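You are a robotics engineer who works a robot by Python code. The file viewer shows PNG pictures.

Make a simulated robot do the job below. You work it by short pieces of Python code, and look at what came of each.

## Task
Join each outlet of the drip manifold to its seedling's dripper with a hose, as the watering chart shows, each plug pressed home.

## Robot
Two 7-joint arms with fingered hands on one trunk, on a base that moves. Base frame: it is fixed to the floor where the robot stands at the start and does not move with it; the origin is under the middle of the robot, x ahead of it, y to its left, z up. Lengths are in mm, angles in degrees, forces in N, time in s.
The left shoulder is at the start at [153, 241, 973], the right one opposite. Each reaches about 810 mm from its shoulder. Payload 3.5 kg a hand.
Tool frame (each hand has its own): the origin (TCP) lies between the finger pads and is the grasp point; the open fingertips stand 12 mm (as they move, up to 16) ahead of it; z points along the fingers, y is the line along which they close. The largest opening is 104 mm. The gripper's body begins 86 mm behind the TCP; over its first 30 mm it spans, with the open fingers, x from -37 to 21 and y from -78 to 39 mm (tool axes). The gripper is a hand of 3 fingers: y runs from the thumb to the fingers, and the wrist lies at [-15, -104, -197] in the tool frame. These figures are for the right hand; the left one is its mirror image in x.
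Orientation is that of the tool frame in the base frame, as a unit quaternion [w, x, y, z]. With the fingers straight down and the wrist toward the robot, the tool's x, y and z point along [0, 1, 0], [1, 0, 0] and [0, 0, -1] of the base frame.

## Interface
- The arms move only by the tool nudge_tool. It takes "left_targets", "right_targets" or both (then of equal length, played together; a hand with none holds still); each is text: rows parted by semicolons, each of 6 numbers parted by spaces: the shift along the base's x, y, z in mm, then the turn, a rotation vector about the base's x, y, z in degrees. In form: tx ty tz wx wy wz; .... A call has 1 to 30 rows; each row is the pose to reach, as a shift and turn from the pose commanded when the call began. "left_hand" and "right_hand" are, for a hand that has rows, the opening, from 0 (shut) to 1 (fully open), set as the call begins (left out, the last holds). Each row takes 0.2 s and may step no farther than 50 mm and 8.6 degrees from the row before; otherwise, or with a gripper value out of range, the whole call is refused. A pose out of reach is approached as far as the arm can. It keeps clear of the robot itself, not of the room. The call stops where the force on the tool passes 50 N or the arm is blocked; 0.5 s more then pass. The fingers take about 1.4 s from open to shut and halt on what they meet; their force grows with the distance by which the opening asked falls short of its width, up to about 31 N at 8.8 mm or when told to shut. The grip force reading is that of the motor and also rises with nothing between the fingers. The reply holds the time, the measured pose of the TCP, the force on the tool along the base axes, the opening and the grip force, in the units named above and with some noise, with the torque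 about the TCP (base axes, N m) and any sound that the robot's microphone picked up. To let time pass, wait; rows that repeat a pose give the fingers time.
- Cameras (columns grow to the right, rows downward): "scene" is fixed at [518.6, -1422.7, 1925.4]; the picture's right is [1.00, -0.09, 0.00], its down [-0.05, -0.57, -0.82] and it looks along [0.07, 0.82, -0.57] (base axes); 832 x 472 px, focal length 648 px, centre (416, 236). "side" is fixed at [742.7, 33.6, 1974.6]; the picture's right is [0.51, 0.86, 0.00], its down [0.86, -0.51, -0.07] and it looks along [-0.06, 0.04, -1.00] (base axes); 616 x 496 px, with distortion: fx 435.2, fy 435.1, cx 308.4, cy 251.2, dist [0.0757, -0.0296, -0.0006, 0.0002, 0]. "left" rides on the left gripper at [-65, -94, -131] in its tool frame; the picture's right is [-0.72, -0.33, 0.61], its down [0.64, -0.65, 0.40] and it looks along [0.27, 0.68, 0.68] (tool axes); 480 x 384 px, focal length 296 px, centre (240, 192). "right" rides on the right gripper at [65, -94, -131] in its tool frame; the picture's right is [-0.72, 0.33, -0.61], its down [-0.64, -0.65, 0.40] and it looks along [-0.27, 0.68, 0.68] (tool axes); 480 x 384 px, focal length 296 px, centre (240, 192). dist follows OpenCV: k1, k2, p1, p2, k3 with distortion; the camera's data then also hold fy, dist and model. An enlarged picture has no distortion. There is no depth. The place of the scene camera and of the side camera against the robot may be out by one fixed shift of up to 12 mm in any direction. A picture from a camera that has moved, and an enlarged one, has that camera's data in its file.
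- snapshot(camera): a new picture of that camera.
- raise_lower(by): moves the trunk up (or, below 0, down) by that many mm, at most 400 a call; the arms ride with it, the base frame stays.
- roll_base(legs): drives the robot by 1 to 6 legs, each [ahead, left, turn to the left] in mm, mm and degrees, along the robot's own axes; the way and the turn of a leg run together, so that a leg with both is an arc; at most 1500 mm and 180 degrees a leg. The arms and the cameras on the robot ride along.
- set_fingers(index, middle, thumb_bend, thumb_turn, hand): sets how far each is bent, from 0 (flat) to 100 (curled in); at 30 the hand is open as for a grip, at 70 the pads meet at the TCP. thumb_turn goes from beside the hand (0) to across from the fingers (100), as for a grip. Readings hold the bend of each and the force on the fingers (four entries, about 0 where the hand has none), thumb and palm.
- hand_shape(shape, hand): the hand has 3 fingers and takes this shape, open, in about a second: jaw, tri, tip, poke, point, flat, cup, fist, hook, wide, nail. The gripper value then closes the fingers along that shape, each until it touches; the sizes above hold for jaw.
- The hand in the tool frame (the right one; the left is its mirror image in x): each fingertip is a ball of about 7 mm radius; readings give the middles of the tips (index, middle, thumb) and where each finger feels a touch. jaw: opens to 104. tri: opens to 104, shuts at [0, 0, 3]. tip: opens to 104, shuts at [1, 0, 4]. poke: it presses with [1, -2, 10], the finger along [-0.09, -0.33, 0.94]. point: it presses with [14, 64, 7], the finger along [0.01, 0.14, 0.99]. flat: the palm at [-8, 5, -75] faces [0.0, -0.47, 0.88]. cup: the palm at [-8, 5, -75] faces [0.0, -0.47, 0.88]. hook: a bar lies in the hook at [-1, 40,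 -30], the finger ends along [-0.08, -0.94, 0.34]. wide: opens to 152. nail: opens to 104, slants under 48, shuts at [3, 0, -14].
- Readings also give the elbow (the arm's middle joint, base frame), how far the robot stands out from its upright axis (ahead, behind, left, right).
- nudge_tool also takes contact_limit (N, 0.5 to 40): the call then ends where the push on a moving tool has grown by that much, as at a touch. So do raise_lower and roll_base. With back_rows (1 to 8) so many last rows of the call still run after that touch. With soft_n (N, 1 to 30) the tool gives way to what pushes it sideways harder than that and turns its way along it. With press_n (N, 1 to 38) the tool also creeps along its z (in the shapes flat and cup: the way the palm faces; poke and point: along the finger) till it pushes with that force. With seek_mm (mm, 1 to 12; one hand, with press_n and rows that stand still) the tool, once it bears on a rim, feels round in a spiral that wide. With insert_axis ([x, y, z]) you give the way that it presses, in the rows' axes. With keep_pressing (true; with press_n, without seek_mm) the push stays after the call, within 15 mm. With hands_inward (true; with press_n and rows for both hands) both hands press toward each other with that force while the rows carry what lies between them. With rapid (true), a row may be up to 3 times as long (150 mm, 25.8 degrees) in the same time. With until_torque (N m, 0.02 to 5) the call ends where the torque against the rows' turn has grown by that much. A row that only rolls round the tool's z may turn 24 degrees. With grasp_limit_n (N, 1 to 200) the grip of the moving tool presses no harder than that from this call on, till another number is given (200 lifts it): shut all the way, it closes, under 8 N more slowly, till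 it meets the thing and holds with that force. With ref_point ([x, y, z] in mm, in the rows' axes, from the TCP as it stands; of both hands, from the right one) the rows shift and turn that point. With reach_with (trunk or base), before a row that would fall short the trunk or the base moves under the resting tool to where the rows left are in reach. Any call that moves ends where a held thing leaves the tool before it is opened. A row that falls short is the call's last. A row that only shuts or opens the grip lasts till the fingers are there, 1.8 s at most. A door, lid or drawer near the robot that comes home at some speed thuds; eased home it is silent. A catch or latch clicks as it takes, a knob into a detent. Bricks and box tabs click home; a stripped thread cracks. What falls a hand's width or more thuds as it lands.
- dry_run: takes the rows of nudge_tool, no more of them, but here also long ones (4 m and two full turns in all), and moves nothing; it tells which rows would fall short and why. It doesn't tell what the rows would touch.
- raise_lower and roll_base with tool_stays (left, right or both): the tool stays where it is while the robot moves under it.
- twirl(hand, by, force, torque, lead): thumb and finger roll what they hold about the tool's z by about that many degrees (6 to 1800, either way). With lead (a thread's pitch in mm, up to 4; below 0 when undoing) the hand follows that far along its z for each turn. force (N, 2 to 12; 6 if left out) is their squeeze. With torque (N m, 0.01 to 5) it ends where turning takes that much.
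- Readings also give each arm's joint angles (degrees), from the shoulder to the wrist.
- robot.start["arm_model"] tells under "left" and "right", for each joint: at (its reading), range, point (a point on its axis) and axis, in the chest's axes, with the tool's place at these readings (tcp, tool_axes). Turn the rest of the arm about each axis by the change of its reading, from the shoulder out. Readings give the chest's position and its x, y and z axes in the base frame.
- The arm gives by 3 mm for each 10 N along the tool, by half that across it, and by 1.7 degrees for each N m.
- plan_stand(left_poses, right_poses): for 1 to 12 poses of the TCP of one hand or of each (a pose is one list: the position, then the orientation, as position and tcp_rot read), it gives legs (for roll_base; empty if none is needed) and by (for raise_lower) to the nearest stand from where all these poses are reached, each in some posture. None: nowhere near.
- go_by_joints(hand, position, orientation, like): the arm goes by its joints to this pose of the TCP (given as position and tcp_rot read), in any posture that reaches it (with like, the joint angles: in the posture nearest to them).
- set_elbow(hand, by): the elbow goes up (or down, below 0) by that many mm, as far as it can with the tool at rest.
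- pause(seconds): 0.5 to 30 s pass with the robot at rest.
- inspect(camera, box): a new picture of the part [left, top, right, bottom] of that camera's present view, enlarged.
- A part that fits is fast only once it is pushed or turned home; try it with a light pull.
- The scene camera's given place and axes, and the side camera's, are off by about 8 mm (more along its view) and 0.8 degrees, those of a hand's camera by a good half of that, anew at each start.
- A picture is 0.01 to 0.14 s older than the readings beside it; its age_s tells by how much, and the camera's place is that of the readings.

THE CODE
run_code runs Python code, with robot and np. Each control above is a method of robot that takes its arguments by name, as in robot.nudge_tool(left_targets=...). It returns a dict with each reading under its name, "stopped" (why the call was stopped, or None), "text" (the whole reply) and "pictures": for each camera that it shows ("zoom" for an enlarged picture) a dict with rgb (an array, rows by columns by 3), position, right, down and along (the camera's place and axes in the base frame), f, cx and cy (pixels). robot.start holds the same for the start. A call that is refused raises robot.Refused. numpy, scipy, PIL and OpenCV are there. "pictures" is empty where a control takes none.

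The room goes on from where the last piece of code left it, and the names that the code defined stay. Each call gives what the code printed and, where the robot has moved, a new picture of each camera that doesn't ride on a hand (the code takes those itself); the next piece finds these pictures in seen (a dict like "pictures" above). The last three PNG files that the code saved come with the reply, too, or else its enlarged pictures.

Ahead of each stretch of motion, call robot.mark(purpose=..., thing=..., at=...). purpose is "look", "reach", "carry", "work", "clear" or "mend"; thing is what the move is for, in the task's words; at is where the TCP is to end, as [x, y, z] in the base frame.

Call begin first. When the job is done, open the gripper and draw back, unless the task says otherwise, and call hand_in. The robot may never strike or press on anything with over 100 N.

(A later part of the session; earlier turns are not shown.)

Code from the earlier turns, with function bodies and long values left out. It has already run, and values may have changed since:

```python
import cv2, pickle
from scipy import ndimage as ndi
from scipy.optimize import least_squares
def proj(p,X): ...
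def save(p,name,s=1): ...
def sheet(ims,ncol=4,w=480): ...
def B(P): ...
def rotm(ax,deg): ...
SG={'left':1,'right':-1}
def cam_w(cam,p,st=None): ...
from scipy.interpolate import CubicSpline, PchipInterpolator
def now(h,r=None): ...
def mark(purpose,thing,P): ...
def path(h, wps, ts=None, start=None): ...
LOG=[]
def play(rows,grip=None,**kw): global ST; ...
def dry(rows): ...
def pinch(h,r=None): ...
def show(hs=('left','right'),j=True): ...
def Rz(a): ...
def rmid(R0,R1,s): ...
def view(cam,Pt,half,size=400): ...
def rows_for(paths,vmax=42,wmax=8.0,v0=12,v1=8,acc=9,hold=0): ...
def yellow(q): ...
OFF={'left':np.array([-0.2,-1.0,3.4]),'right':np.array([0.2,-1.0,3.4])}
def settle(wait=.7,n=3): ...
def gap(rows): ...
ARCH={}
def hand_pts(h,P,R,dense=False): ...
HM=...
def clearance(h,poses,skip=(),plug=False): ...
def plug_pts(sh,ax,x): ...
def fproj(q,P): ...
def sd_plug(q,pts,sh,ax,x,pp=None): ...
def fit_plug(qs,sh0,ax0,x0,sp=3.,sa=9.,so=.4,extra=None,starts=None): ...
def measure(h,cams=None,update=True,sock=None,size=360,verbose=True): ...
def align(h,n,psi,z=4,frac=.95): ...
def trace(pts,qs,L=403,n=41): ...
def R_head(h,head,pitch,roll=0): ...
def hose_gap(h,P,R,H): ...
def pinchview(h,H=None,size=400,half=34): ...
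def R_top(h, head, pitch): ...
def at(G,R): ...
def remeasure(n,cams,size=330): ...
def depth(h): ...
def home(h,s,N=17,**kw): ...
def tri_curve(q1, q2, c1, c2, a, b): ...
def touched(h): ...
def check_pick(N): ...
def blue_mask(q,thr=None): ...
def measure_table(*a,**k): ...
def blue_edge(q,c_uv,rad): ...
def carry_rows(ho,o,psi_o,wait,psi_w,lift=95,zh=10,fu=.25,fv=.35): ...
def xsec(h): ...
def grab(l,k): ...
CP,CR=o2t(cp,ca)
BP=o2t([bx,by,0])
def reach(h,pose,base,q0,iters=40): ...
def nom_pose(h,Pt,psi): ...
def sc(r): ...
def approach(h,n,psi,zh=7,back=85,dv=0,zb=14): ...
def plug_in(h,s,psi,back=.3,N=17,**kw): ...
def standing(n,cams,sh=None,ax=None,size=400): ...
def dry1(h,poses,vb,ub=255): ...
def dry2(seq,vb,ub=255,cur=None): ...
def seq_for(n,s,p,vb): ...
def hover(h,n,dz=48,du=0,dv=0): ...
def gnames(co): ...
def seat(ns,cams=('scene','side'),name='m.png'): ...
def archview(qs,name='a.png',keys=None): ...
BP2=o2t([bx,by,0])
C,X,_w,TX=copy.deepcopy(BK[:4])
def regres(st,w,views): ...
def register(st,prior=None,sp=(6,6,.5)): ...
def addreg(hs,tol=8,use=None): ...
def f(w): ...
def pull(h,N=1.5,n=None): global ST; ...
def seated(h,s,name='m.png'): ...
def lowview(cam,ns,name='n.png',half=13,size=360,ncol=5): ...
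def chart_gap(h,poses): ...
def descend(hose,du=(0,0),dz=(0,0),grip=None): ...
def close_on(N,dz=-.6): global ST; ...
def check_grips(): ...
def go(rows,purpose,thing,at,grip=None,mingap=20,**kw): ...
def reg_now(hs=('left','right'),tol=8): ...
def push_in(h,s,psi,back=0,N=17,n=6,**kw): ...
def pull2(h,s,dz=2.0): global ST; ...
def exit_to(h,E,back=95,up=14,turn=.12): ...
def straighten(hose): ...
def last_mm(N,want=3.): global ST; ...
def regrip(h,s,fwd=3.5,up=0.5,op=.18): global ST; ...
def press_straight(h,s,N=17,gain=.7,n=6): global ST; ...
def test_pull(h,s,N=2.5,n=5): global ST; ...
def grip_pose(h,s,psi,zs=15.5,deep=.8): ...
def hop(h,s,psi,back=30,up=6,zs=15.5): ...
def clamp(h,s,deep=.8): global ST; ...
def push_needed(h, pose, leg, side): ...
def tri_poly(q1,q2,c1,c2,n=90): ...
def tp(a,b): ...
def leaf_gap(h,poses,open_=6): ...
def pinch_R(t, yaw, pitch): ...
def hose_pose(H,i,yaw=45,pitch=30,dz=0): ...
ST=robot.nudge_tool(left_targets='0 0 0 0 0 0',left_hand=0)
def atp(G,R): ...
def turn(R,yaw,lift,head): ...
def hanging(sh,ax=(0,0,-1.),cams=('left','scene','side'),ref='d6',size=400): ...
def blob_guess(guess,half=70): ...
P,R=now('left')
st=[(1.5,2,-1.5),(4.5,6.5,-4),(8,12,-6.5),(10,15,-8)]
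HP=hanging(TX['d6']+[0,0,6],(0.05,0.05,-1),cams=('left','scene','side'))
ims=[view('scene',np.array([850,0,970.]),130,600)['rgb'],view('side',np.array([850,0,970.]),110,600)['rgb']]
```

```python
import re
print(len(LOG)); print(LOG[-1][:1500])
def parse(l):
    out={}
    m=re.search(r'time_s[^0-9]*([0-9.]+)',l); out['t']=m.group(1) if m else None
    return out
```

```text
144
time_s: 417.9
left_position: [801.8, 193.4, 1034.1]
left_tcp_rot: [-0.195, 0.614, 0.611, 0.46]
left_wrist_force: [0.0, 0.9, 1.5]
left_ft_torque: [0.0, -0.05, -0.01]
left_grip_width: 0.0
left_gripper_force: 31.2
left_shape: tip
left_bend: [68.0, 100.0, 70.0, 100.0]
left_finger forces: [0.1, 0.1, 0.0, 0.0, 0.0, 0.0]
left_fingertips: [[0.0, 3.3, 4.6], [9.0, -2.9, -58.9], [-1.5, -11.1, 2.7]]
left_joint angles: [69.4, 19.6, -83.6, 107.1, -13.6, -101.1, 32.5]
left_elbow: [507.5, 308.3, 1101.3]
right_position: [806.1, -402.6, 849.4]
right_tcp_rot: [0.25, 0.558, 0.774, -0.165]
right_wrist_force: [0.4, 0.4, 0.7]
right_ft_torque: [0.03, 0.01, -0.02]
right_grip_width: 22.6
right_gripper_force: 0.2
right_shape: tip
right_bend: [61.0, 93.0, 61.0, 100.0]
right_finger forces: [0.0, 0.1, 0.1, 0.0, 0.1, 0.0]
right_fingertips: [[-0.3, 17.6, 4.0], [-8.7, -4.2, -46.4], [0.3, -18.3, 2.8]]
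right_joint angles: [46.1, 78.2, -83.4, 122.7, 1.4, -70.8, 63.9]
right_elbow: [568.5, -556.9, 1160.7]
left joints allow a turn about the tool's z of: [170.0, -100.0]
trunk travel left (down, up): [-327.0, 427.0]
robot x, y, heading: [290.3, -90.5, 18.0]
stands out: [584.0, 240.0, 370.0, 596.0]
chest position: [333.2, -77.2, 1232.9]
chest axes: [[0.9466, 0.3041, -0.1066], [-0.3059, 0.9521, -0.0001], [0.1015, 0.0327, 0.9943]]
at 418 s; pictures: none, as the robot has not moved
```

```python
for i,l in enumerate(LOG):
    def g(k):
        s=grab(l,k)
        try: return np.array(eval(s))
        except: return s
    first=l.split('\n')[0]
    st=[x for x in l.split('\n') if re.match(r'(stopped|heard|.*stop)',x)]
    print(i,g('time_s'),'L z',g('left_position')[2],'F',g('left_wrist_force'),'w',g('left_grip_width'),'| R z',g('right_position')[2],'F',g('right_wrist_force'),'w',g('right_grip_width'),' '.join(st)[:60])
```

```text
] w 12.1 | R z 874.7 F [-0.6 -0.1  1.2] w 25.6 
52 205.4 L z 927.5 F [ 0.8 -0.1 -0.1] w 12.1 | R z 874.5 F [ 0.3 -0.3 -0.7] w 25.6 
53 206.9 L z 913.1 F [0.3 1.5 4.1] w 11.7 | R z 874.7 F [ 0.4 -0.5  0. ] w 25.6 
54 208.2 L z 911.6 F [ 0.7  2.3 15.1] w 9.9 | R z 874.3 F [-0.7 -0.6 -0.2] w 25.6 
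55 209.7 L z 907.1 F [ 1.1  1.2 15. ] w 9.8 | R z 874.5 F [ 0.  -0.2 -0.3] w 25.6 heard: snap
56 210.8 L z 909.4 F [ 4.1 -2.3 -4.7] w 9.8 | R z 875.4 F [ 0.1 -0.5 -0.5] w 25.6 
57 217.5 L z 852.1 F [-0.1  0.2  0. ] w 26.6 | R z 875.1 F [-0.2  0.  -0.5] w 25.6 
58 219.6 L z 812.7 F [-0.3 -0.3  1.9] w 26.6 | R z 812.4 F [0.5 1.5 3.9] w 25.4 
59 225.4 L z 868.5 F [ 0.   0.5 -0.3] w 8.7 | R z 933.4 F [ 0.6 -0.3 -0.2] w 10.8 
60 226.9 L z 853.7 F [-0.8  0.1  3.8] w 9.2 | R z 933.1 F [0.3 0.2 0.3] w 11.0 
61 228.2 L z 846.3 F [-1.6 -1.3 10.3] w 7.5 | R z 933.5 F [ 0.   0.4 -0.7] w 11.1 heard: snap
62 229.3 L z 848.5 F [ 0.5 -2.6 -3.8] w 7.3 | R z 933.6 F [-0.2  0.6 -0.5] w 11.1 
63 235.8 L z 848.4 F [-0.3 -0.3 -0.5] w 25.1 | R z 942.4 F [ 0.1 -0.5  0.2] w 11.1 
64 238.0 L z 847.1 F [ 0.6 -0.4  0.5] w 25.1 | R z 927.4 F [ 0.9  0.3 -0.1] w 11.1 
65 239.6 L z 847.1 F [ 0.2 -0.2  0.1] w 25.1 | R z 914.7 F [-1.3 -0.3  1.5] w 10.4 
66 240.9 L z 847.4 F [-0.1 -0.8  0.4] w 25.1 | R z 908.8 F [ 0.6 -1.2 10.6] w 7.9 heard: snap
67 242.2 L z 846.7 F [ 0.  -0.2  0.3] w 25.1 | R z 909.6 F [ 0.4  0.4 -6.1] w 6.4 
68 249.2 L z 846.7 F [ 0.  -0.4 -0.3] w 25.1 | R z 851.3 F [-0.4 -0.1  0. ] w 25.9 
69 250.5 L z 812.2 F [-0.4 -1.1  3.4] w 25.2 | R z 813.1 F [ 0.8 -0.2 -0.2] w 25.9 
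70 257.6 L z 866.7 F [ 0.4 -0.8  0.1] w 7.9 | R z 933.1 F [0.6 0.6 0.3] w 8.5 
71 258.9 L z 854.5 F [-0.4 -0.7  4.9] w 8.2 | R z 933.3 F [-0.3 -0.3 -0.3] w 8.3 
72 260.3 L z 850.7 F [-2.2 -1.4 14.2] w 6.3 | R z 933.0 F [-0.3  0.3 -0.6] w 8.3 
73 264.4 L z 846.2 F [-3.5  0.4 16.9] w 6.2 | R z 933.2 F [-0.3 -0.8 -0.6] w 9.0 heard: snap
74 265.6 L z 848.1 F [ 1.4 -3.2 -5.5] w 5.6 | R z 933.8 F [0.2 0.4 0.5] w 9.0 
75 271.8 L z 884.8 F [0.  0.  0.2] w 27.8 | R z 933.8 F [ 0.4 -0.4  0.3] w 9.1 
76 273.9 L z 884.6 F [-0.2  0.3  0.2] w 27.8 | R z 928.3 F [0.2 0.3 0.4] w 9.0 
77 275.4 L z 884.5 F [-0.3 -0.9 -0.4] w 27.8 | R z 913.6 F [ 0.3 -0.7  3.5] w 8.0 
78 277.3 L z 883.7 F [0.2 0.3 0.3] w 27.8 | R z 900.0 F [-7.1 -5.1 10.8] w 4.2 
79 278.8 L z 883.3 F [-0.3  0.2  0.1] w 27.8 | R z 910.0 F [0.3 0.4 0. ] w 29.2 
80 279.7 L z 883.1 F [ 0.4  0.6 -0.4] w 27.8 | R z 916.3 F [-0.7  0.2 -0.7] w 29.2 
81 281.0 L z 883.0 F [ 0.  -0.4 -0.6] w 27.8 | R z 916.4 F [ 0.5 -0.5 -0.4] w 10.5 
82 282.4 L z 885.3 F [ 0.2 -0.9  0.4] w 27.8 | R z 908.2 F [-1.5 -1.6 12. ] w 7.8 heard: snap
83 283.7 L z 883.4 F [ 0.1  0.5 -0.5] w 27.8 | R z 913.0 F [-1.4  2.1 -2.1] w 7.2 
84 289.6 L z 863.6 F [0.  0.8 0.5] w 27.8 | R z 865.5 F [-1.2 -0.3  0.8] w 26.2 
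85 292.2 L z 864.1 F [-0.6  0.4 -0.8] w 27.8 | R z 865.6 F [ 0.2 -0.3  0.3] w 26.2 
86 296.3 L z 918.4 F [ 0.6 -0.9  0.8] w 27.8 | R z 865.9 F [-0.6 -0.9  0.4] w 26.2 
87 298.1 L z 910.7 F [-0.1  0.5  0.9] w 22.5 | R z 865.8 F [ 0.4 -0.8 -0.3] w 26.2 
88 298.7 L z 912.0 F [-0.5  1.9 -0.1] w 9.9 | R z 866.0 F [ 0.4 -0.7 -0.7] w 26.2 
89 299.4 L z 911.7 F [-0.5  1.9 -0.3] w 7.2 | R z 865.8 F [ 0.1 -0.1 -0.5] w 26.2 
90 301.0 L z 924.4 F [ 0.7  0.  -0.1] w 6.1 | R z 865.7 F [ 0.  -0.1 -0.4] w 26.2 heard: pop
91 302.2 L z 916.2 F [-0.8 -0.4  4.3] w 6.2 | R z 865.9 F [-0.2 -0.1 -0.1] w 26.2 
92 303.7 L z 907.7 F [-4.   0.5 14.1] w 6.3 | R z 867.1 F [-1.3 -0.5  0.4] w 26.2 heard: snap
93 304.9 L z 911.2 F [-1.   0.  -7.7] w 5.9 | R z 867.2 F [-0.4  0.3  1.1] w 26.2 
94 311.7 L z 847.6 F [0.5 0.2 0.6] w 25.2 | R z 845.1 F [ 0.2  0.5 -0.2] w 20.9 
95 313.0 L z 812.5 F [ 0.2 -0.3  2.7] w 25.2 | R z 812.6 F [-1.1  1.5  4.9] w 21.0 
96 314.5 L z 811.3 F [0.6 0.8 5. ] w 6.3 | R z 812.1 F [-0.1  0.   4.2] w 5.6 
97 319.4 L z 934.4 F [ 0.  -0.2 -1. ] w 7.3 | R z 868.3 F [ 0.5 -0.1 -1.2] w 6.8 
98 320.9 L z 934.4 F [0.5 0.  0.5] w 7.3 | R z 850.7 F [-0.7  0.2  3.5] w 7.4 
99 322.4 L z 933.7 F [-0.3  0.7 -0.1] w 8.8 | R z 844.2 F [-0.6 -2.5 13.9] w 5.8 heard: snap
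100 323.1 L z 933.5 F [1.3 0.8 0.4] w 8.8 | R z 844.3 F [-0.5  0.1 12.3] w 5.4 
101 323.8 L z 933.4 F [-0.2  0.8 -0.2] w 8.8 | R z 847.0 F [-0.6  0.7  5.7] w 5.6 
102 324.8 L z 934.2 F [ 0.2 -0.1 -0.3] w 8.8 | R z 846.9 F [-0.4  3.2 -2.8] w 5.3 
103 330.5 L z 927.7 F [ 0.2 -0.4 -0.6] w 8.0 | R z 847.0 F [0.9 0.5 0.2] w 23.1 
104 332.1 L z 916.1 F [-1.5 -1.6  0.5] w 7.8 | R z 847.0 F [ 0.   0.3 -0.4] w 23.1 
105 333.7 L z 910.5 F [-1.1  2.4 14.4] w 5.9 | R z 845.8 F [ 0.  -0.8  0. ] w 23.1 heard: snap
106 334.3 L z 911.2 F [-0.9  1.6  5.1] w 5.9 | R z 845.5 F [ 0.1 -0.5 -0.1] w 23.1 
107 335.3 L z 913.2 F [ 1.   1.2 -5.5] w 5.7 | R z 845.3 F [ 0.1 -1.1 -0.4] w 23.1 
108 341.6 L z 846.6 F [-0.5  1.   0.2] w 21.6 | R z 845.2 F [-0.4 -0.2 -0.2] w 23.1 
109 342.9 L z 811.9 F [ 0.7 -0.7  2.1] w 21.6 | R z 812.0 F [-0.5 -0.2 -1.2] w 23.1 
110 343.6 L z 811.7 F [-0.7  0.9  3.3] w 23.6 | R z 812.9 F [-0.1  1.   1.4] w 23.1 
111 345.1 L z 811.5 F [0.7 0.4 2.5] w 9.8 | R z 812.6 F [ 0.8 -1.1  2. ] w 10.2 
112 349.4 L z 929.2 F [ 0.4 -0.6 -0.1] w 10.5 | R z 870.5 F [ 0.7 -1.3 -0.6] w 9.8 
113 351.1 L z 929.4 F [ 0.1 -0.2 -0.1] w 11.2 | R z 856.9 F [-0.4  0.   2.4] w 10.9 stopped in row 5 (right hand): the force on the tool changed
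114 352.4 L z 929.1 F [0.1 0.1 0. ] w 11.2 | R z 860.0 F [-0.3 -0.5 -0.6] w 11.9 
115 353.7 L z 929.2 F [-0.5  0.3 -0.6] w 11.8 | R z 851.7 F [-0.1 -0.2  3.1] w 11.8 
116 355.8 L z 929.2 F [-0.5 -0.6  0.5] w 11.8 | R z 850.2 F [-0.4  1.   0.2] w 20.7 
117 356.7 L z 929.0 F [ 0.9  0.7 -0.7] w 11.8 | R z 851.2 F [-0.5  0.7 -0.1] w 15.7 
118 358.4 L z 928.1 F [ 0.6  0.4 -0.1] w 11.8 | R z 844.3 F [-0.3 -3.5 15.1] w 12.8 heard: snap
119 359.1 L z 927.8 F [ 0.2 -0.1 -0.2] w 11.8 | R z 843.7 F [-0.6 -2.2  5.4] w 12.1 
120 360.1 L z 927.6 F [ 0.2 -0.2  0.2] w 11.8 | R z 846.4 F [-0.2  0.6 -0.4] w 11.9 
121 361.1 L z 927.6 F [ 0.   1.1 -0.1] w 11.8 | R z 848.1 F [-2.1  1.4 -2.4] w 11.9 
122 362.1 L z 927.5 F [-0.7  0.1 -0.2] w 11.8 | R z 849.2 F [-1.9  1.8 -2.3] w 11.9 
123 363.3 L z 927.6 F [-0.4 -1.   0. ] w 11.8 | R z 861.4 F [ 1.1 -0.5  0.1] w 12.0 heard: pop
124 364.9 L z 927.8 F [ 0.4  0.2 -0.3] w 11.8 | R z 854.6 F [-0.2 -2.1  0.4] w 11.9 stopped in row 4 (right hand): the force on the tool changed
125 365.9 L z 927.9 F [ 0.7 -0.7  0.1] w 11.8 | R z 851.3 F [ 0.4 -0.2  5.2] w 11.9 
126 367.4 L z 928.3 F [-0.8 -0.8  1. ] w 11.4 | R z 843.1 F [ 1.5 -2.  14.9] w 12.0 heard: snap
127 368.6 L z 928.0 F [-0.5 -0.7 -0.3] w 11.0 | R z 847.8 F [-1.2  2.4 -5.2] w 11.9 
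128 372.8 L z 927.8 F [-0.6  0.7  0.5] w 11.7 | R z 849.2 F [0.6 0.6 0.5] w 24.9 
129 373.4 L z 927.7 F [-1.   0.   0.4] w 11.7 | R z 849.2 F [-1.2 -0.3  1.1] w 15.1 
130 374.2 L z 927.6 F [-0.8 -0.1 -0.3] w 11.7 | R z 848.8 F [0.3 2.5 1.2] w 9.8 
131 375.6 L z 927.5 F [0.  0.4 0. ] w 11.7 | R z 850.1 F [-0.1  3.2 -4.6] w 9.4 
132 382.5 L z 928.8 F [-1.3 -1.  -0.2] w 9.6 | R z 849.4 F [0.3 0.1 0.1] w 22.6 
133 384.1 L z 915.1 F [ 0.8 -0.4 -0.1] w 0.2 | R z 849.3 F [-0.1 -0.7 -0.7] w 22.6 stopped in row 4 (left hand): the held thing left the tool; 
134 401.4 L z 933.9 F [ 0.3 -0.1 -0.1] w 21.2 | R z 849.4 F [-0.2  0.1  0.2] w 22.6 
135 402.4 L z 910.4 F [-0.6  0.7 -0.3] w 21.2 | R z 849.5 F [ 0.8  0.  -0.6] w 22.6 
136 403.9 L z 910.7 F [-0.2 -0.3 -0.5] w 0.0 | R z 849.4 F [ 0.  -0.3  0.7] w 22.6 
137 406.1 L z 989.0 F [-0.7 -0.3  0. ] w 0.0 | R z 849.2 F [ 0.2 -0.2  0.4] w 22.6 
138 409.1 L z 1049.2 F [-1.1 -0.2  0.2] w 0.0 | R z 849.5 F [-0.6  0.1  0.3] w 22.6 
139 411.6 L z 1068.2 F [ 0.6  0.3 -1.3] w 0.0 | R z 849.5 F [ 0.3 -0.8 -0.1] w 22.6 
140 414.1 L z 1060.3 F [-0.6  0.5  0. ] w 0.0 | R z 849.4 F [ 0.   0.9 -0.1] w 22.6 
141 415.2 L z 1053.2 F [0.5 0.2 0.2] w 0.0 | R z 849.4 F [ 0.2 -0.2  1.1] w 22.6 
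142 416.8 L z 1042.6 F [-0.2  0.  -0.6] w 0.0 | R z 849.4 F [-1.   0.4 -0.9] w 22.6 
143 417.9 L z 1034.1 F [0.  0.9 1.5] w 0.0 | R z 849.4 F [0.4 0.4 0.7] w 22.6
at 418 s; pictures: none, as the robot has not moved
```

```python
P,R=now('left'); G=pinch('left'); E=np.array([833.5,-25.5,1056.])
rows=rows_for({'left':path('left',[(P+(E-G),R)])},vmax=9,v0=5,v1=3,acc=3)
print(len(rows['left']),dry(rows)[:80],clearance('left',rows['left']))
mark('mend','bring the hose straight over the SPINACH dripper',P+(E-G))
play(rows); settle(1.0); show(('left',))
HP=hanging(TX['d6']+[0,0,7],(0.05,0.05,-1),cams=('left','scene','side'))
ims=[view(c,TX['d6']+[0,0,10],26,500)['rgb'] for c in ('left','scene','side')]
save(sheet(ims,3,500),'n.png')
save(robot.snapshot(camera='left')['pictures']['left']['rgb'],'a.png',2)
```

```text
5 every row is in reach
left fingertips at the last pose, as now bent (base frame) {}
t 419.3 stopped None {}
  l pinch [ 831.6  -25.1 1056.6] F [-0.2 -0.8  0. ] w 0.0 g 30.9 tips [[0.0, 3.3, 4.6], [-1.5, -11.1, 2.7]] q [72, 24, -81, 110, -10, -100, 31]
  cost 78 rivals [(20, 1.0), (20, 1.0)]
views 3 shoulder [869.4  49.7 901.6] tip-ref [-0.8  1.1 -1.9] axis deg [ 0.4 -7.1] hex dir 19 offs [ 0.2 -1.4 -0.4 -0.2  0.  -1.2]
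Traceback (most recent call last):
  File "code221", line 8, in <module>
    ims=[view(c,TX['d6']+[0,0,10],26,500)['rgb'] for c in ('left','scene','side')]
         ~~~~~~~~~~~~~~~~~~~~~~~~~~~~~~~~^^^^^^^
TypeError: 'NoneType' object is not subscriptable
at 419 s; pictures: scene, side, m.png
```

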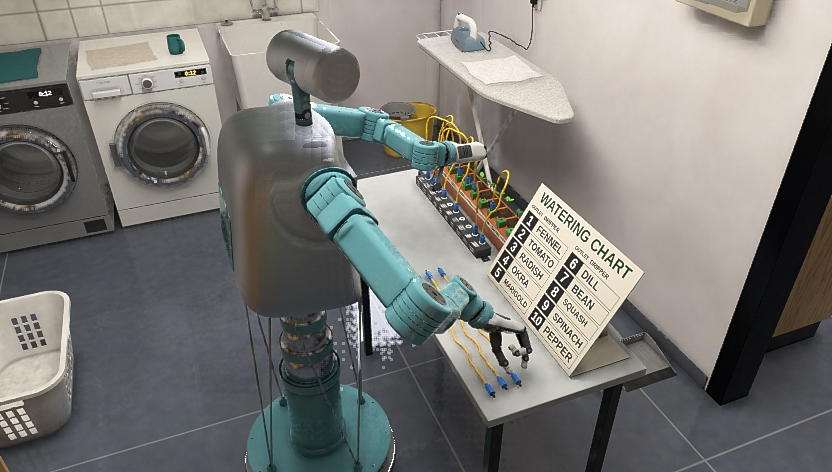

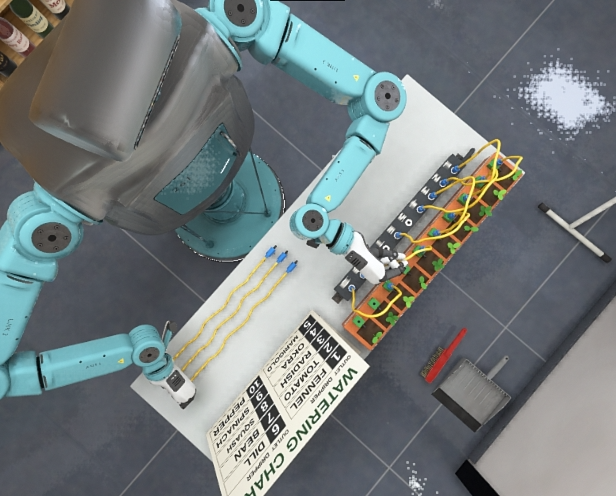

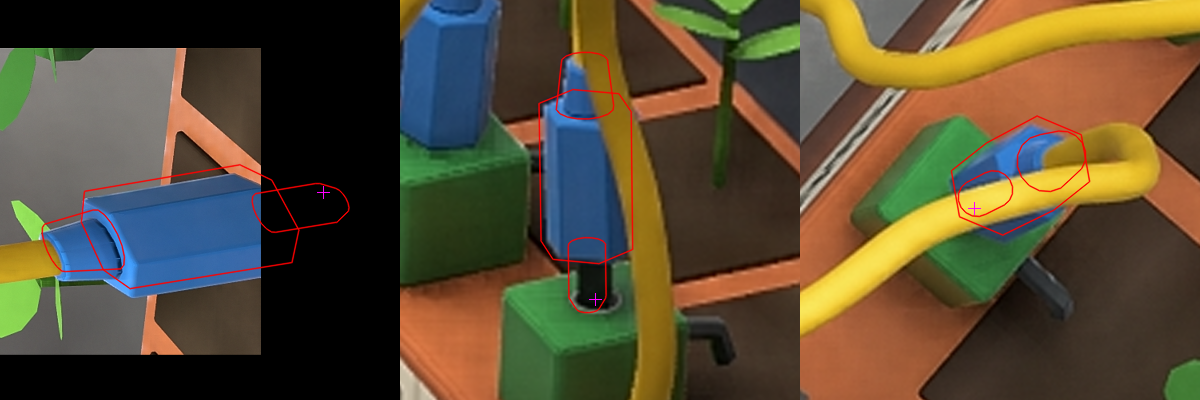

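```python
ims=[view('scene',TX['d6']+[0,0,6],14,600)['rgb'],view('scene',np.array([850,0,970.]),130,600)['rgb'],view('side',np.array([850,0,970.]),110,600)['rgb']]
save(sheet(ims,3,600),'m.png')
save(robot.snapshot(camera='left')['pictures']['left']['rgb'],'a.png',2)
HP2=hanging(HP[0],HP[1],cams=('scene','side')); save(sheet(ims,3,600),'m.png')
```

```text
cost 50 rivals [(10, 1.7), (10, 1.8)]
views 2 shoulder [869.8  48.9 902.1] tip-ref [-0.2  0.7 -1.5] axis deg [ 1.3 -4.7] hex dir 20 offs [ 0.3  0.  -0.1 -0.2]
at 419 s; pictures: a.png, m.png
```

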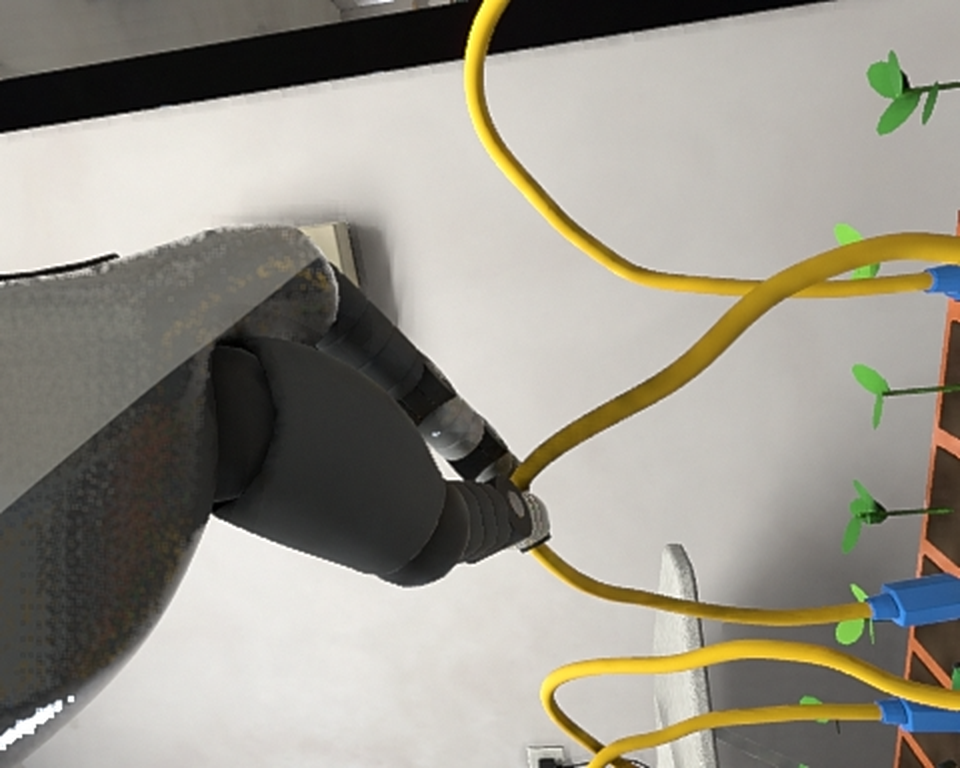

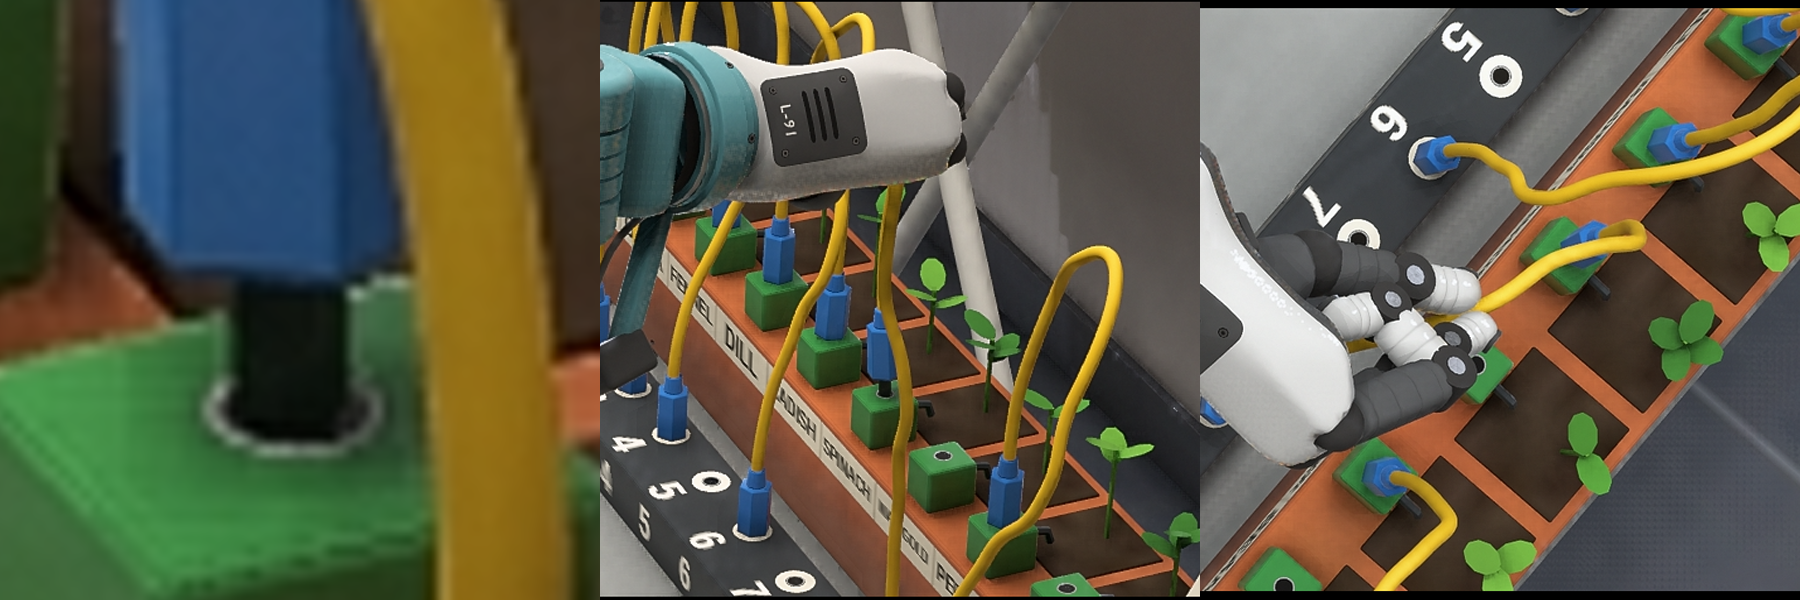

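```python
print(BP,BP2,CP,ST['right_joint angles'])
print(robot.start['arm_model']['right'])
def R_grip(h,head,pitch,mirror=False):
    # tool z along heading, pitched down; right: x up; left: x down (mirror flips)
    z=np.array([np.cos(np.radians(pitch))*np.cos(np.radians(head)),np.cos(np.radians(pitch))*np.sin(np.radians(head)),-np.sin(np.radians(pitch))])
    y=SG[h]*np.array([-np.sin(np.radians(head)),np.cos(np.radians(head)),0])*(-1 if mirror else 1)
    return np.array([np.cross(y,z),y,z]).T@rotm([1,0,0],-2.0)
print(R_grip('right',65,35),grip_pose('right','d6',65)[1])
```

```text
[253.3 176.6   0. ] [ 252.1 -173.     0. ] [ 292.7  177.2 1233.2] [46.1, 78.2, -83.4, 122.7, 1.4, -70.8, 63.9]
{'at': [143.8, 14.54, -64.02, 100.96, -90.29, 115.16, -94.77], 'range': [[-66.0, 170.0], [-23.0, 147.0], [-147.0, 147.0], [2.0, 144.0], [-164.0, 164.0], [-115.0, 115.0], [-172.0, 172.0]], 'point': [[20.0, -173.5, 0.0], [20.0, -240.5, 0.0], [71.7, -263.2, 70.7], [186.1, -291.3, 248.2], [172.1, -213.2, 298.0], [110.6, -42.5, 351.9], [157.7, -42.5, 323.4]], 'axis': [[0.0, -1.0, 0.0], [0.8069, 0.0, -0.5906], [0.5717, -0.2511, 0.7811], [-0.7903, -0.4241, 0.4422], [-0.3248, 0.902, 0.2845], [-0.5155, 0.0833, -0.8528], [0.8558, 0.0, -0.5173]], 'slides': [False, False, False, False, False, False, False], 'tcp': [280.9, -27.4, 207.7], 'tool_axes': [[0.0, 1.0, 0.0001], [0.9282, -0.0001, 0.3722], [0.3722, 0.0001, -0.9282]]}
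[[ 0.2  0.9  0.4]
 [ 0.5 -0.4  0.7]
 [ 0.8  0.  -0.6]] [[ 0.3  0.9  0.4]
 [ 0.5 -0.4  0.7]
 [ 0.8 -0.  -0.6]]
at 419 s; pictures: none, as the robot has not moved
```

```python
def gp(h,head,pitch,G,mirror=False,deep=.8):
    R=R_grip(h,head,pitch,mirror); hd=np.array([np.cos(np.radians(head)),np.sin(np.radians(head)),0])
    return np.array(G,float)+hd*deep-R@OFF[h],R
G6=TX['d6']+[0,1.5,9.5+15]
Pl,Rl=now('left'); Gl=pinch('left')
def lp(dp,dyaw=0):
    R=Rz(dyaw)@rotm(Rl[:,1],-dp)@Rl; return Gl-R@(Rl.T@(Gl-Pl)),R
print(lp(40)[1])
for vb in (-173,-130,-100):
  for head,pitch in ((45,35),(55,35),(65,35),(55,20),(65,50)):
    Pr,Rr=gp('right',head,pitch,G6); hd=Rr[:,2]*[1,1,0]; hd/=np.linalg.norm(hd)
    seq=[(lp(20),(np.array([660,-300,930.]),rmid(now('right')[1],Rr,.7))),(lp(40),(Pr-hd*110+[0,0,10],Rr)),(lp(40),(Pr,Rr))]
    print(vb,head,pitch,dry2(seq,vb,ub=252,cur=BP2))
```

```text
[[ 0.4  0.8  0.4]
 [ 0.9 -0.4  0.1]
 [ 0.3  0.3 -0.9]]
-173 45 35 ['right hand would fall short: row 3 (row 3: joint 2 at its end (1 is at the shoulder); short by 29.0 mm and 0.0 degrees; the last pose is in reach with the trunk moved by ']
-173 55 35 ['every row is in reach']
-173 65 35 ['every row is in reach']
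-173 55 20 ['every row is in reach']
-173 65 50 ['right hand would fall short: row 3 (row 3: joint 2 at its end (1 is at the shoulder); short by 5.0 mm and 0.0 degrees; the last pose is in reach with the trunk moved by -']
-130 45 35 ['every row is in reach']
-130 55 35 ['every row is in reach']
-130 65 35 ['every row is in reach']
-130 55 20 ['every row is in reach']
-130 65 50 ['every row is in reach']
-100 45 35 ['every row is in reach']
-100 55 35 ['every row is in reach']
-100 65 35 ['every row is in reach']
-100 55 20 ['every row is in reach']
-100 65 50 ['every row is in reach']
at 419 s; pictures: scene, side
```

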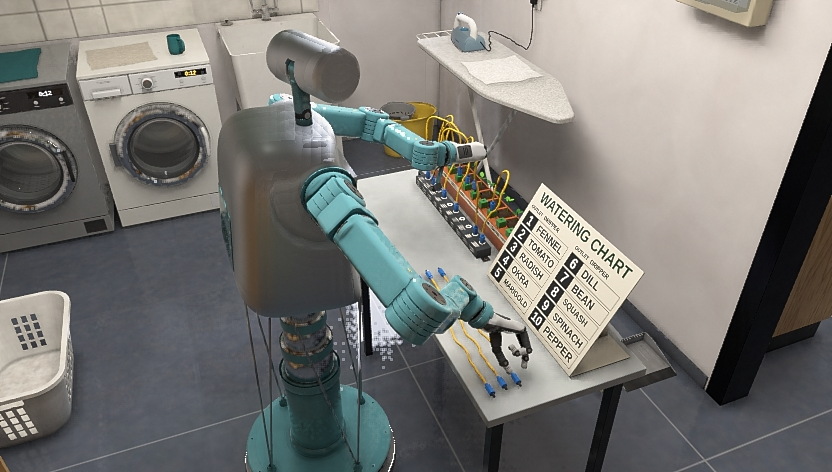

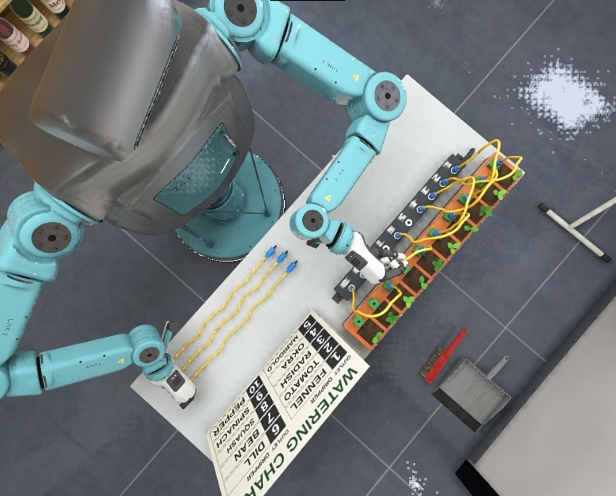

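```python
qs=[view('scene',np.array([850,0,970.]),150,800),view('side',np.array([850,0,970.]),130,800)]
pl=robot.snapshot(camera='left')['pictures']['left']; ql=cam_w('left',pl); 
print(type(ql),ql.keys())
ql=dict(ql); ql['rgb']=pl['rgb']
Gl=pinch('left')
H9a=trace([TX['o9']+[0,0,32],(812,-86,910),(825,-85,965),(828,-58,1020),Gl],qs+[ql],L=228,n=24) if False else None
def fit_leg(pts,qs,L,n=21):
    pts=np.array(pts,float); d=np.r_[0,np.cumsum(np.linalg.norm(np.diff(pts,axis=0),axis=1))]
    P0=CubicSpline(d,pts)(np.linspace(0,d[-1],n)); DT=[]
    for q in qs:
        m=yellow(q); s=q['f']/np.linalg.norm(B(P0[n//2])-q['position'])
        DT.append((ndi.gaussian_filter(ndi.distance_transform_edt(~m)-.6*ndi.distance_transform_edt(m),1)/s+1.6).clip(0,20))
    def f(x,w):
        d=np.vstack([np.zeros(3),x.reshape(-1,3),np.zeros(3)]); P=P0+d; sl=np.linalg.norm(np.diff(P,axis=0),axis=1)
        r=[np.diff(d,2,axis=0).ravel()*w,d.ravel()/40,(sl-sl.mean())*2,[(sl.sum()-L)*.1]]
        for q,D in zip(qs,DT):
            uv=proj(q,B(P))-.5; v=ndi.map_coordinates(D,[uv[:,1],uv[:,0]],order=1,mode='nearest'); ins=(uv[:,0]>0)&(uv[:,0]<D.shape[1]-1)&(uv[:,1]>0)&(uv[:,1]<D.shape[0]-1)
            r.append(ins*v/np.sqrt(np.sqrt(1+(v/5)**2)))
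        return np.concatenate(r)
    x=np.zeros(3*(n-2))
    for w in (6,2,.8): x=least_squares(f,x,args=(w,),max_nfev=30,x_scale=2.).x
    return P0+np.vstack([np.zeros(3),x.reshape(-1,3),np.zeros(3)])
H9a=fit_leg([TX['o9']+[0,0,32],(812,-86,910),(825,-85,965),(828,-58,1020),Gl],[qs[0],ql],225)
H9b=fit_leg([Gl,(858,20,1035),(871,50,990),(871,53,955),HP2[0]-32*HP2[1]],qs+[ql],172)
print(H9a[::2],H9b[::2])
ims=[]
for q in qs+[ql]:
    im=q['rgb'].copy()
    for A,c in ((H9a,(255,0,0)),(H9b,(255,0,255)),(ARCH['o6'],(0,0,255)),(ARCH['o10'],(0,255,255))):
        for uv in proj(q,B(A)): cv2.circle(im,(int(uv[0]),int(uv[1])),2,c,-1)
    ims.append(im)
save(sheet(ims[:2],2,800),'a.png'); save(ims[2],'n.png',2)
```

```text
<class 'dict'> dict_keys(['position', 'right', 'down', 'along', 'f', 'cx', 'cy', 'age_s', 'rgb'])
[[ 809.2  -84.9  862.1]
 [ 808.1  -86.   884.4]
 [ 807.9  -87.7  906.7]
 [ 807.7  -88.9  929. ]
 [ 808.   -89.   951.3]
 [ 809.1  -87.6  973.5]
 [ 808.6  -80.9  994.6]
 [ 808.3  -68.9 1013.2]
 [ 812.9  -56.1 1030.8]
 [ 822.3  -42.8 1045.9]
 [ 831.6  -25.1 1056.6]] [[ 831.6  -25.1 1056.6]
 [ 836.9  -13.4 1043.5]
 [ 840.8    0.9 1031.9]
 [ 846.5   14.3 1021.3]
 [ 854.    27.2 1013.3]
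 [ 860.6   39.4 1004.7]
 [ 866.5   48.3  993.5]
 [ 869.2   53.3  979.1]
 [ 871.    56.5  963.8]
 [ 871.    57.   948.3]
 [ 869.1   51.5  933.9]]
at 419 s; pictures: a.png, n.png
```

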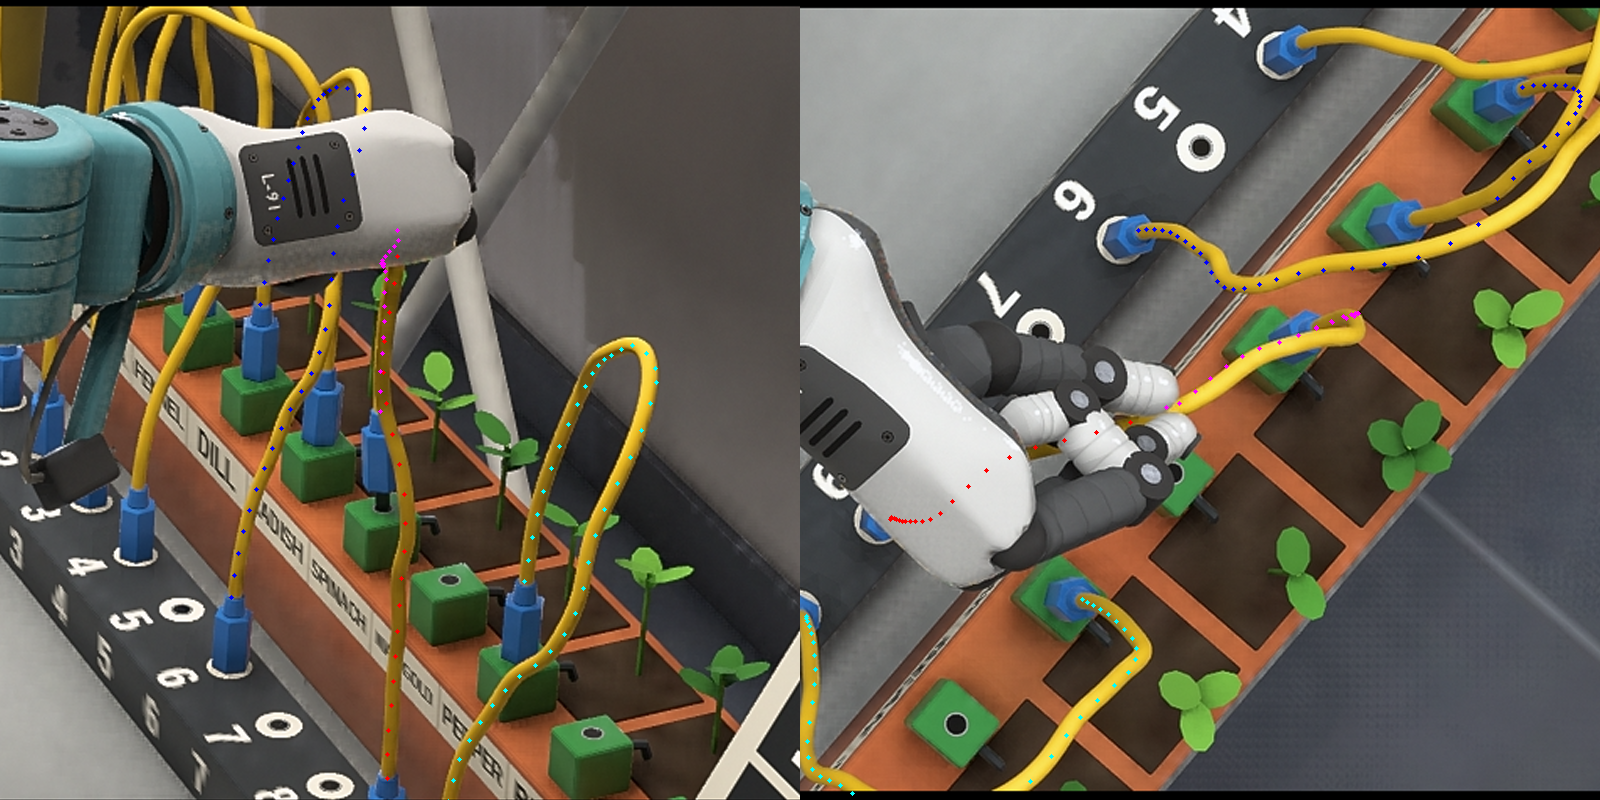

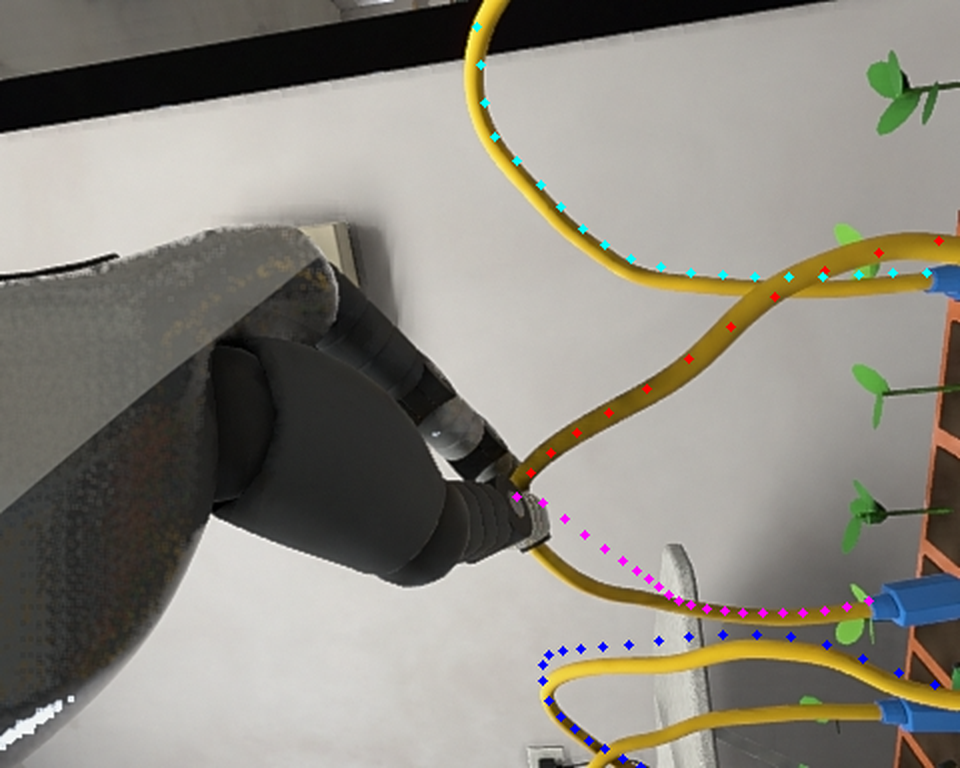

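```python
ims=[]
for q in qs:
    im=q['rgb'].copy(); P,R=now('left')
    for k,p,r in hand_pts('left',P,R,True):
        uv=proj(q,B(p)); s=q['f']/((B(p)-q['position'])@q['along']); cv2.circle(im,(int(uv[0]),int(uv[1])),int(r*s),(255,0,0),1)
    ims.append(im)
save(sheet(ims,2,800),'a.png')
def dens(H,k=3): return np.vstack([np.linspace(H[i],H[i+1],k+1)[:-1] for i in range(len(H)-1)]+[H[-1:]])
def hp_arr(h,P,R,op=0):
    L=hand_pts(h,P,R,True); W=np.array([x[1] for x in L]); r=np.array([x[2] for x in L]); K=[x[0] for x in L]
    if op:
        s=np.array([1 if k=='index' else -1 if k=='thumb' else 0 for k in K]); W=W+np.outer(s*op*np.maximum(0,1+((W-P)@R[:,2])/80),R[:,1])
    return W,r,K
def mind(W,r,K,O,ro):
    D=np.linalg.norm(W[:,None]-O[None],axis=2)-r[:,None]-ro; i,j=np.unravel_index(D.argmin(),D.shape); return round(D[i,j]),K[i]
OB={'h9':dens(H9a),'h6':dens(ARCH['o6']),'h10':dens(ARCH['o10'])}
for pitch in (15,25,35):
  for head in (45,50,55,60,65):
    Pr,Rr=gp('right',head,pitch,G6); W,r,K=hp_arr('right',Pr,Rr,5)
    o={k:mind(W,r,K,v,2.8) for k,v in OB.items()}
    for dp in (0,20,35):
        Wl,rl,Kl=hp_arr('left',*lp(dp)); o[f'L{dp}']=mind(W,r,K,Wl,rl[None])[0]
    print(pitch,head,o,{k:v for k,v in clearance('right',[(Pr-[0,0,10],Rr)]).items() if 'hose' not in k})
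```

```text
15 45 {'h9': (48, 'palm'), 'h6': (-11, 'thumb'), 'h10': (46, 'middle'), 'L0': 67, 'L20': 83, 'L35': 82} {'drippers': (1, 'middle', 0)}
15 50 {'h9': (43, 'palm'), 'h6': (-8, 'thumb'), 'h10': (39, 'middle'), 'L0': 53, 'L20': 75, 'L35': 75} {'drippers': (1, 'middle', 0)}
15 55 {'h9': (37, 'palm'), 'h6': (-4, 'thumb'), 'h10': (33, 'middle'), 'L0': 41, 'L20': 67, 'L35': 69} {'drippers': (1, 'middle', 0)}
15 60 {'h9': (30, 'palm'), 'h6': (0, 'thumb'), 'h10': (27, 'middle'), 'L0': 31, 'L20': 60, 'L35': 64} {'drippers': (1, 'middle', 0)}
15 65 {'h9': (20, 'palm'), 'h6': (4, 'thumb'), 'h10': (22, 'palm'), 'L0': 25, 'L20': 55, 'L35': 59} {'drippers': (1, 'middle', 0)}
25 45 {'h9': (52, 'palm'), 'h6': (-10, 'thumb'), 'h10': (47, 'middle'), 'L0': 53, 'L20': 66, 'L35': 72} {}
25 50 {'h9': (47, 'palm'), 'h6': (-10, 'thumb'), 'h10': (41, 'middle'), 'L0': 37, 'L20': 54, 'L35': 65} {}
25 55 {'h9': (41, 'palm'), 'h6': (-7, 'thumb'), 'h10': (35, 'middle'), 'L0': 22, 'L20': 45, 'L35': 57} {}
25 60 {'h9': (33, 'palm'), 'h6': (-3, 'thumb'), 'h10': (30, 'middle'), 'L0': 9, 'L20': 39, 'L35': 51} {}
25 65 {'h9': (24, 'palm'), 'h6': (1, 'thumb'), 'h10': (26, 'middle'), 'L0': 0, 'L20': 36, 'L35': 44} {}
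35 45 {'h9': (52, 'palm'), 'h6': (-7, 'thumb'), 'h10': (49, 'middle'), 'L0': 51, 'L20': 52, 'L35': 56} {}
35 50 {'h9': (47, 'palm'), 'h6': (-10, 'thumb'), 'h10': (43, 'middle'), 'L0': 34, 'L20': 38, 'L35': 47} {}
35 55 {'h9': (39, 'palm'), 'h6': (-9, 'thumb'), 'h10': (38, 'middle'), 'L0': 18, 'L20': 27, 'L35': 40} {}
35 60 {'h9': (31, 'palm'), 'h6': (-6, 'thumb'), 'h10': (34, 'middle'), 'L0': 4, 'L20': 18, 'L35': 36} {}
35 65 {'h9': (22, 'palm'), 'h6': (-2, 'thumb'), 'h10': (31, 'middle'), 'L0': -9, 'L20': 13, 'L35': 35} {}
at 419 s; pictures: a.png
```

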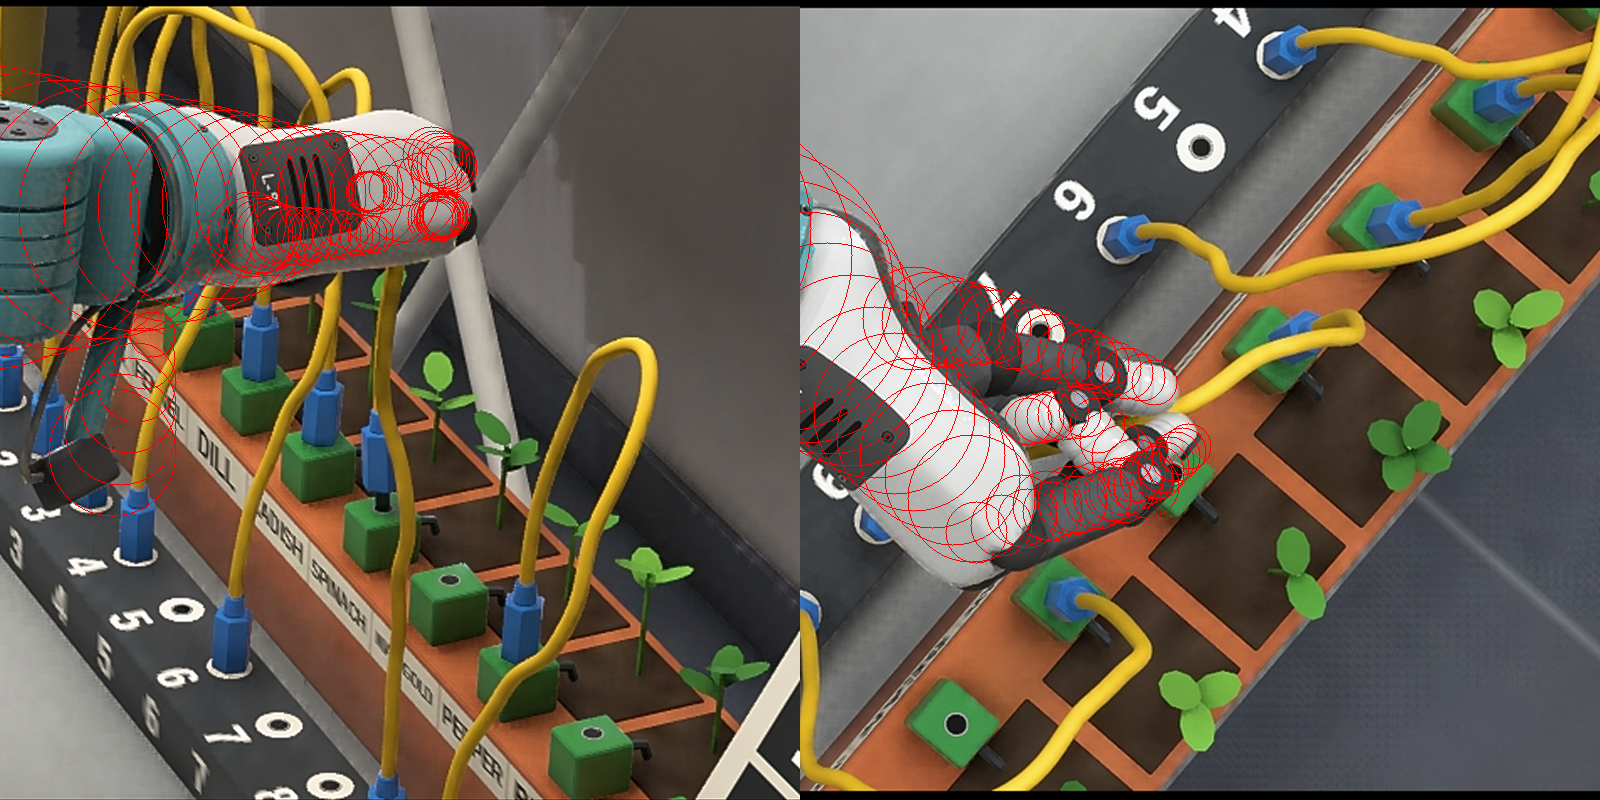

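```python
if 'back' not in HM: HM['back']=[((-3,22,-88),20),((-5,-5,-118),24),((-8,-40,-142),30)]
def Rg(head,pitch=25): return R_grip('right',head,pitch)
def pp(G,head,pitch=25): R=Rg(head,pitch); return np.array(G,float)-R@OFF['right'],R
P0,R0=now('right')
wps=[(np.array([655,-520,895.]),rmid(R0,Rg(40),.2)),(np.array([675,-260,930.]),rmid(R0,Rg(40),.82)),pp((722,-85,930),42),pp((785,-28,926),50),pp((832,2,921),57),pp((857,24,918),62)]
rr=rows_for({'right':path('right',wps)},v0=10,v1=5)
n=len(rr['right']); Lp=path('left',[lp(11),lp(22)]); k=8
rl=[Lp(s) for s in (1-np.cos(np.linspace(0,np.pi,k+1)[1:]))/2]
rows={'left':rl+[rl[-1]]*(n-k),'right':rr['right']}
print(n,dry(rows)[:300]); print(gap(rows),chart_gap('right',rows['right']))
for i in range(0,n):
    W,r,K=hp_arr('right',*rows['right'][i],6); Wl,rl_,Kl=hp_arr('left',*rows['left'][i])
    if i>n-11: print(i,rows['right'][i][0],{k_:mind(W,r,K,v,2.8) for k_,v in OB.items()},mind(W,r,K,Wl,rl_[None]))
print(clearance('right',rows['right']))
full={'left':rows['left']+[rows['left'][-1]]*2,'right':rows['right']+[gp('right',62,25,G6),gp('right',62,25,G6-[0,0,14])]}
print(dry(full)[:300])
```

```text
23 every row is in reach
left fingertips at the last pose, as now bent (base frame): [[809.0, 219.0, 1059.0], [780.0, 195.0, 1111.0], [796.0, 221.0, 1055.0]]
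right fingertips at the last pose, as now bent (base frame): [[829.0, 272.0, 918.0], [796.0, 228.0, 932.0], [792.0, 279.0, 918.0]]
[330, 322, 314, 291, 270, 253, 237, 221, 204, 187, 169, 148, 124, 101, 79, 62, 51, 38, 31, 36, 29, 28, 28] (113, 'index', 0)
13 [ 683.5 -205.7  930.6] {'h9': (158, 'index'), 'h6': (267, 'thumb'), 'h10': (128, 'index')} (107, 'cam')
14 [ 692.6 -165.   931. ] {'h9': (123, 'index'), 'h6': (228, 'thumb'), 'h10': (104, 'index')} (85, 'cam')
15 [ 704.5 -125.   931.2] {'h9': (91, 'index'), 'h6': (190, 'thumb'), 'h10': (87, 'index')} (68, 'cam')
16 [720.8 -86.6 931.3] {'h9': (64, 'index'), 'h6': (150, 'thumb'), 'h10': (81, 'index')} (57, 'cam')
17 [749.1 -56.3 929.8] {'h9': (40, 'index'), 'h6': (109, 'thumb'), 'h10': (72, 'middle')} (44, 'cam')
18 [782.6 -31.7 927.3] {'h9': (20, 'middle'), 'h6': (70, 'thumb'), 'h10': (62, 'middle')} (37, 'cam')
19 [813.2 -12.7 924.3] {'h9': (5, 'middle'), 'h6': (40, 'thumb'), 'h10': (47, 'middle')} (42, 'cam')
20 [835.6   2.4 921.7] {'h9': (-11, 'back'), 'h6': (23, 'thumb'), 'h10': (31, 'middle')} (37, 'palm')
21 [849.4  14.3 920.1] {'h9': (-8, 'back'), 'h6': (17, 'thumb'), 'h10': (24, 'middle')} (36, 'palm')
22 [856.3  20.8 919.3] {'h9': (-6, 'back'), 'h6': (15, 'thumb'), 'h10': (16, 'back')} (36, 'palm')
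{}
every row is in reach
left fingertips at the last pose, as now bent (base frame): [[809.0, 219.0, 1059.0], [780.0, 195.0, 1111.0], [796.0, 221.0, 1055.0]]
right fingertips at the last pose, as now bent (base frame): [[834.0, 300.0, 903.0], [802.0, 256.0, 917.0], [798.0, 307.0, 903.0]]
at 419 s; pictures: scene, side
```

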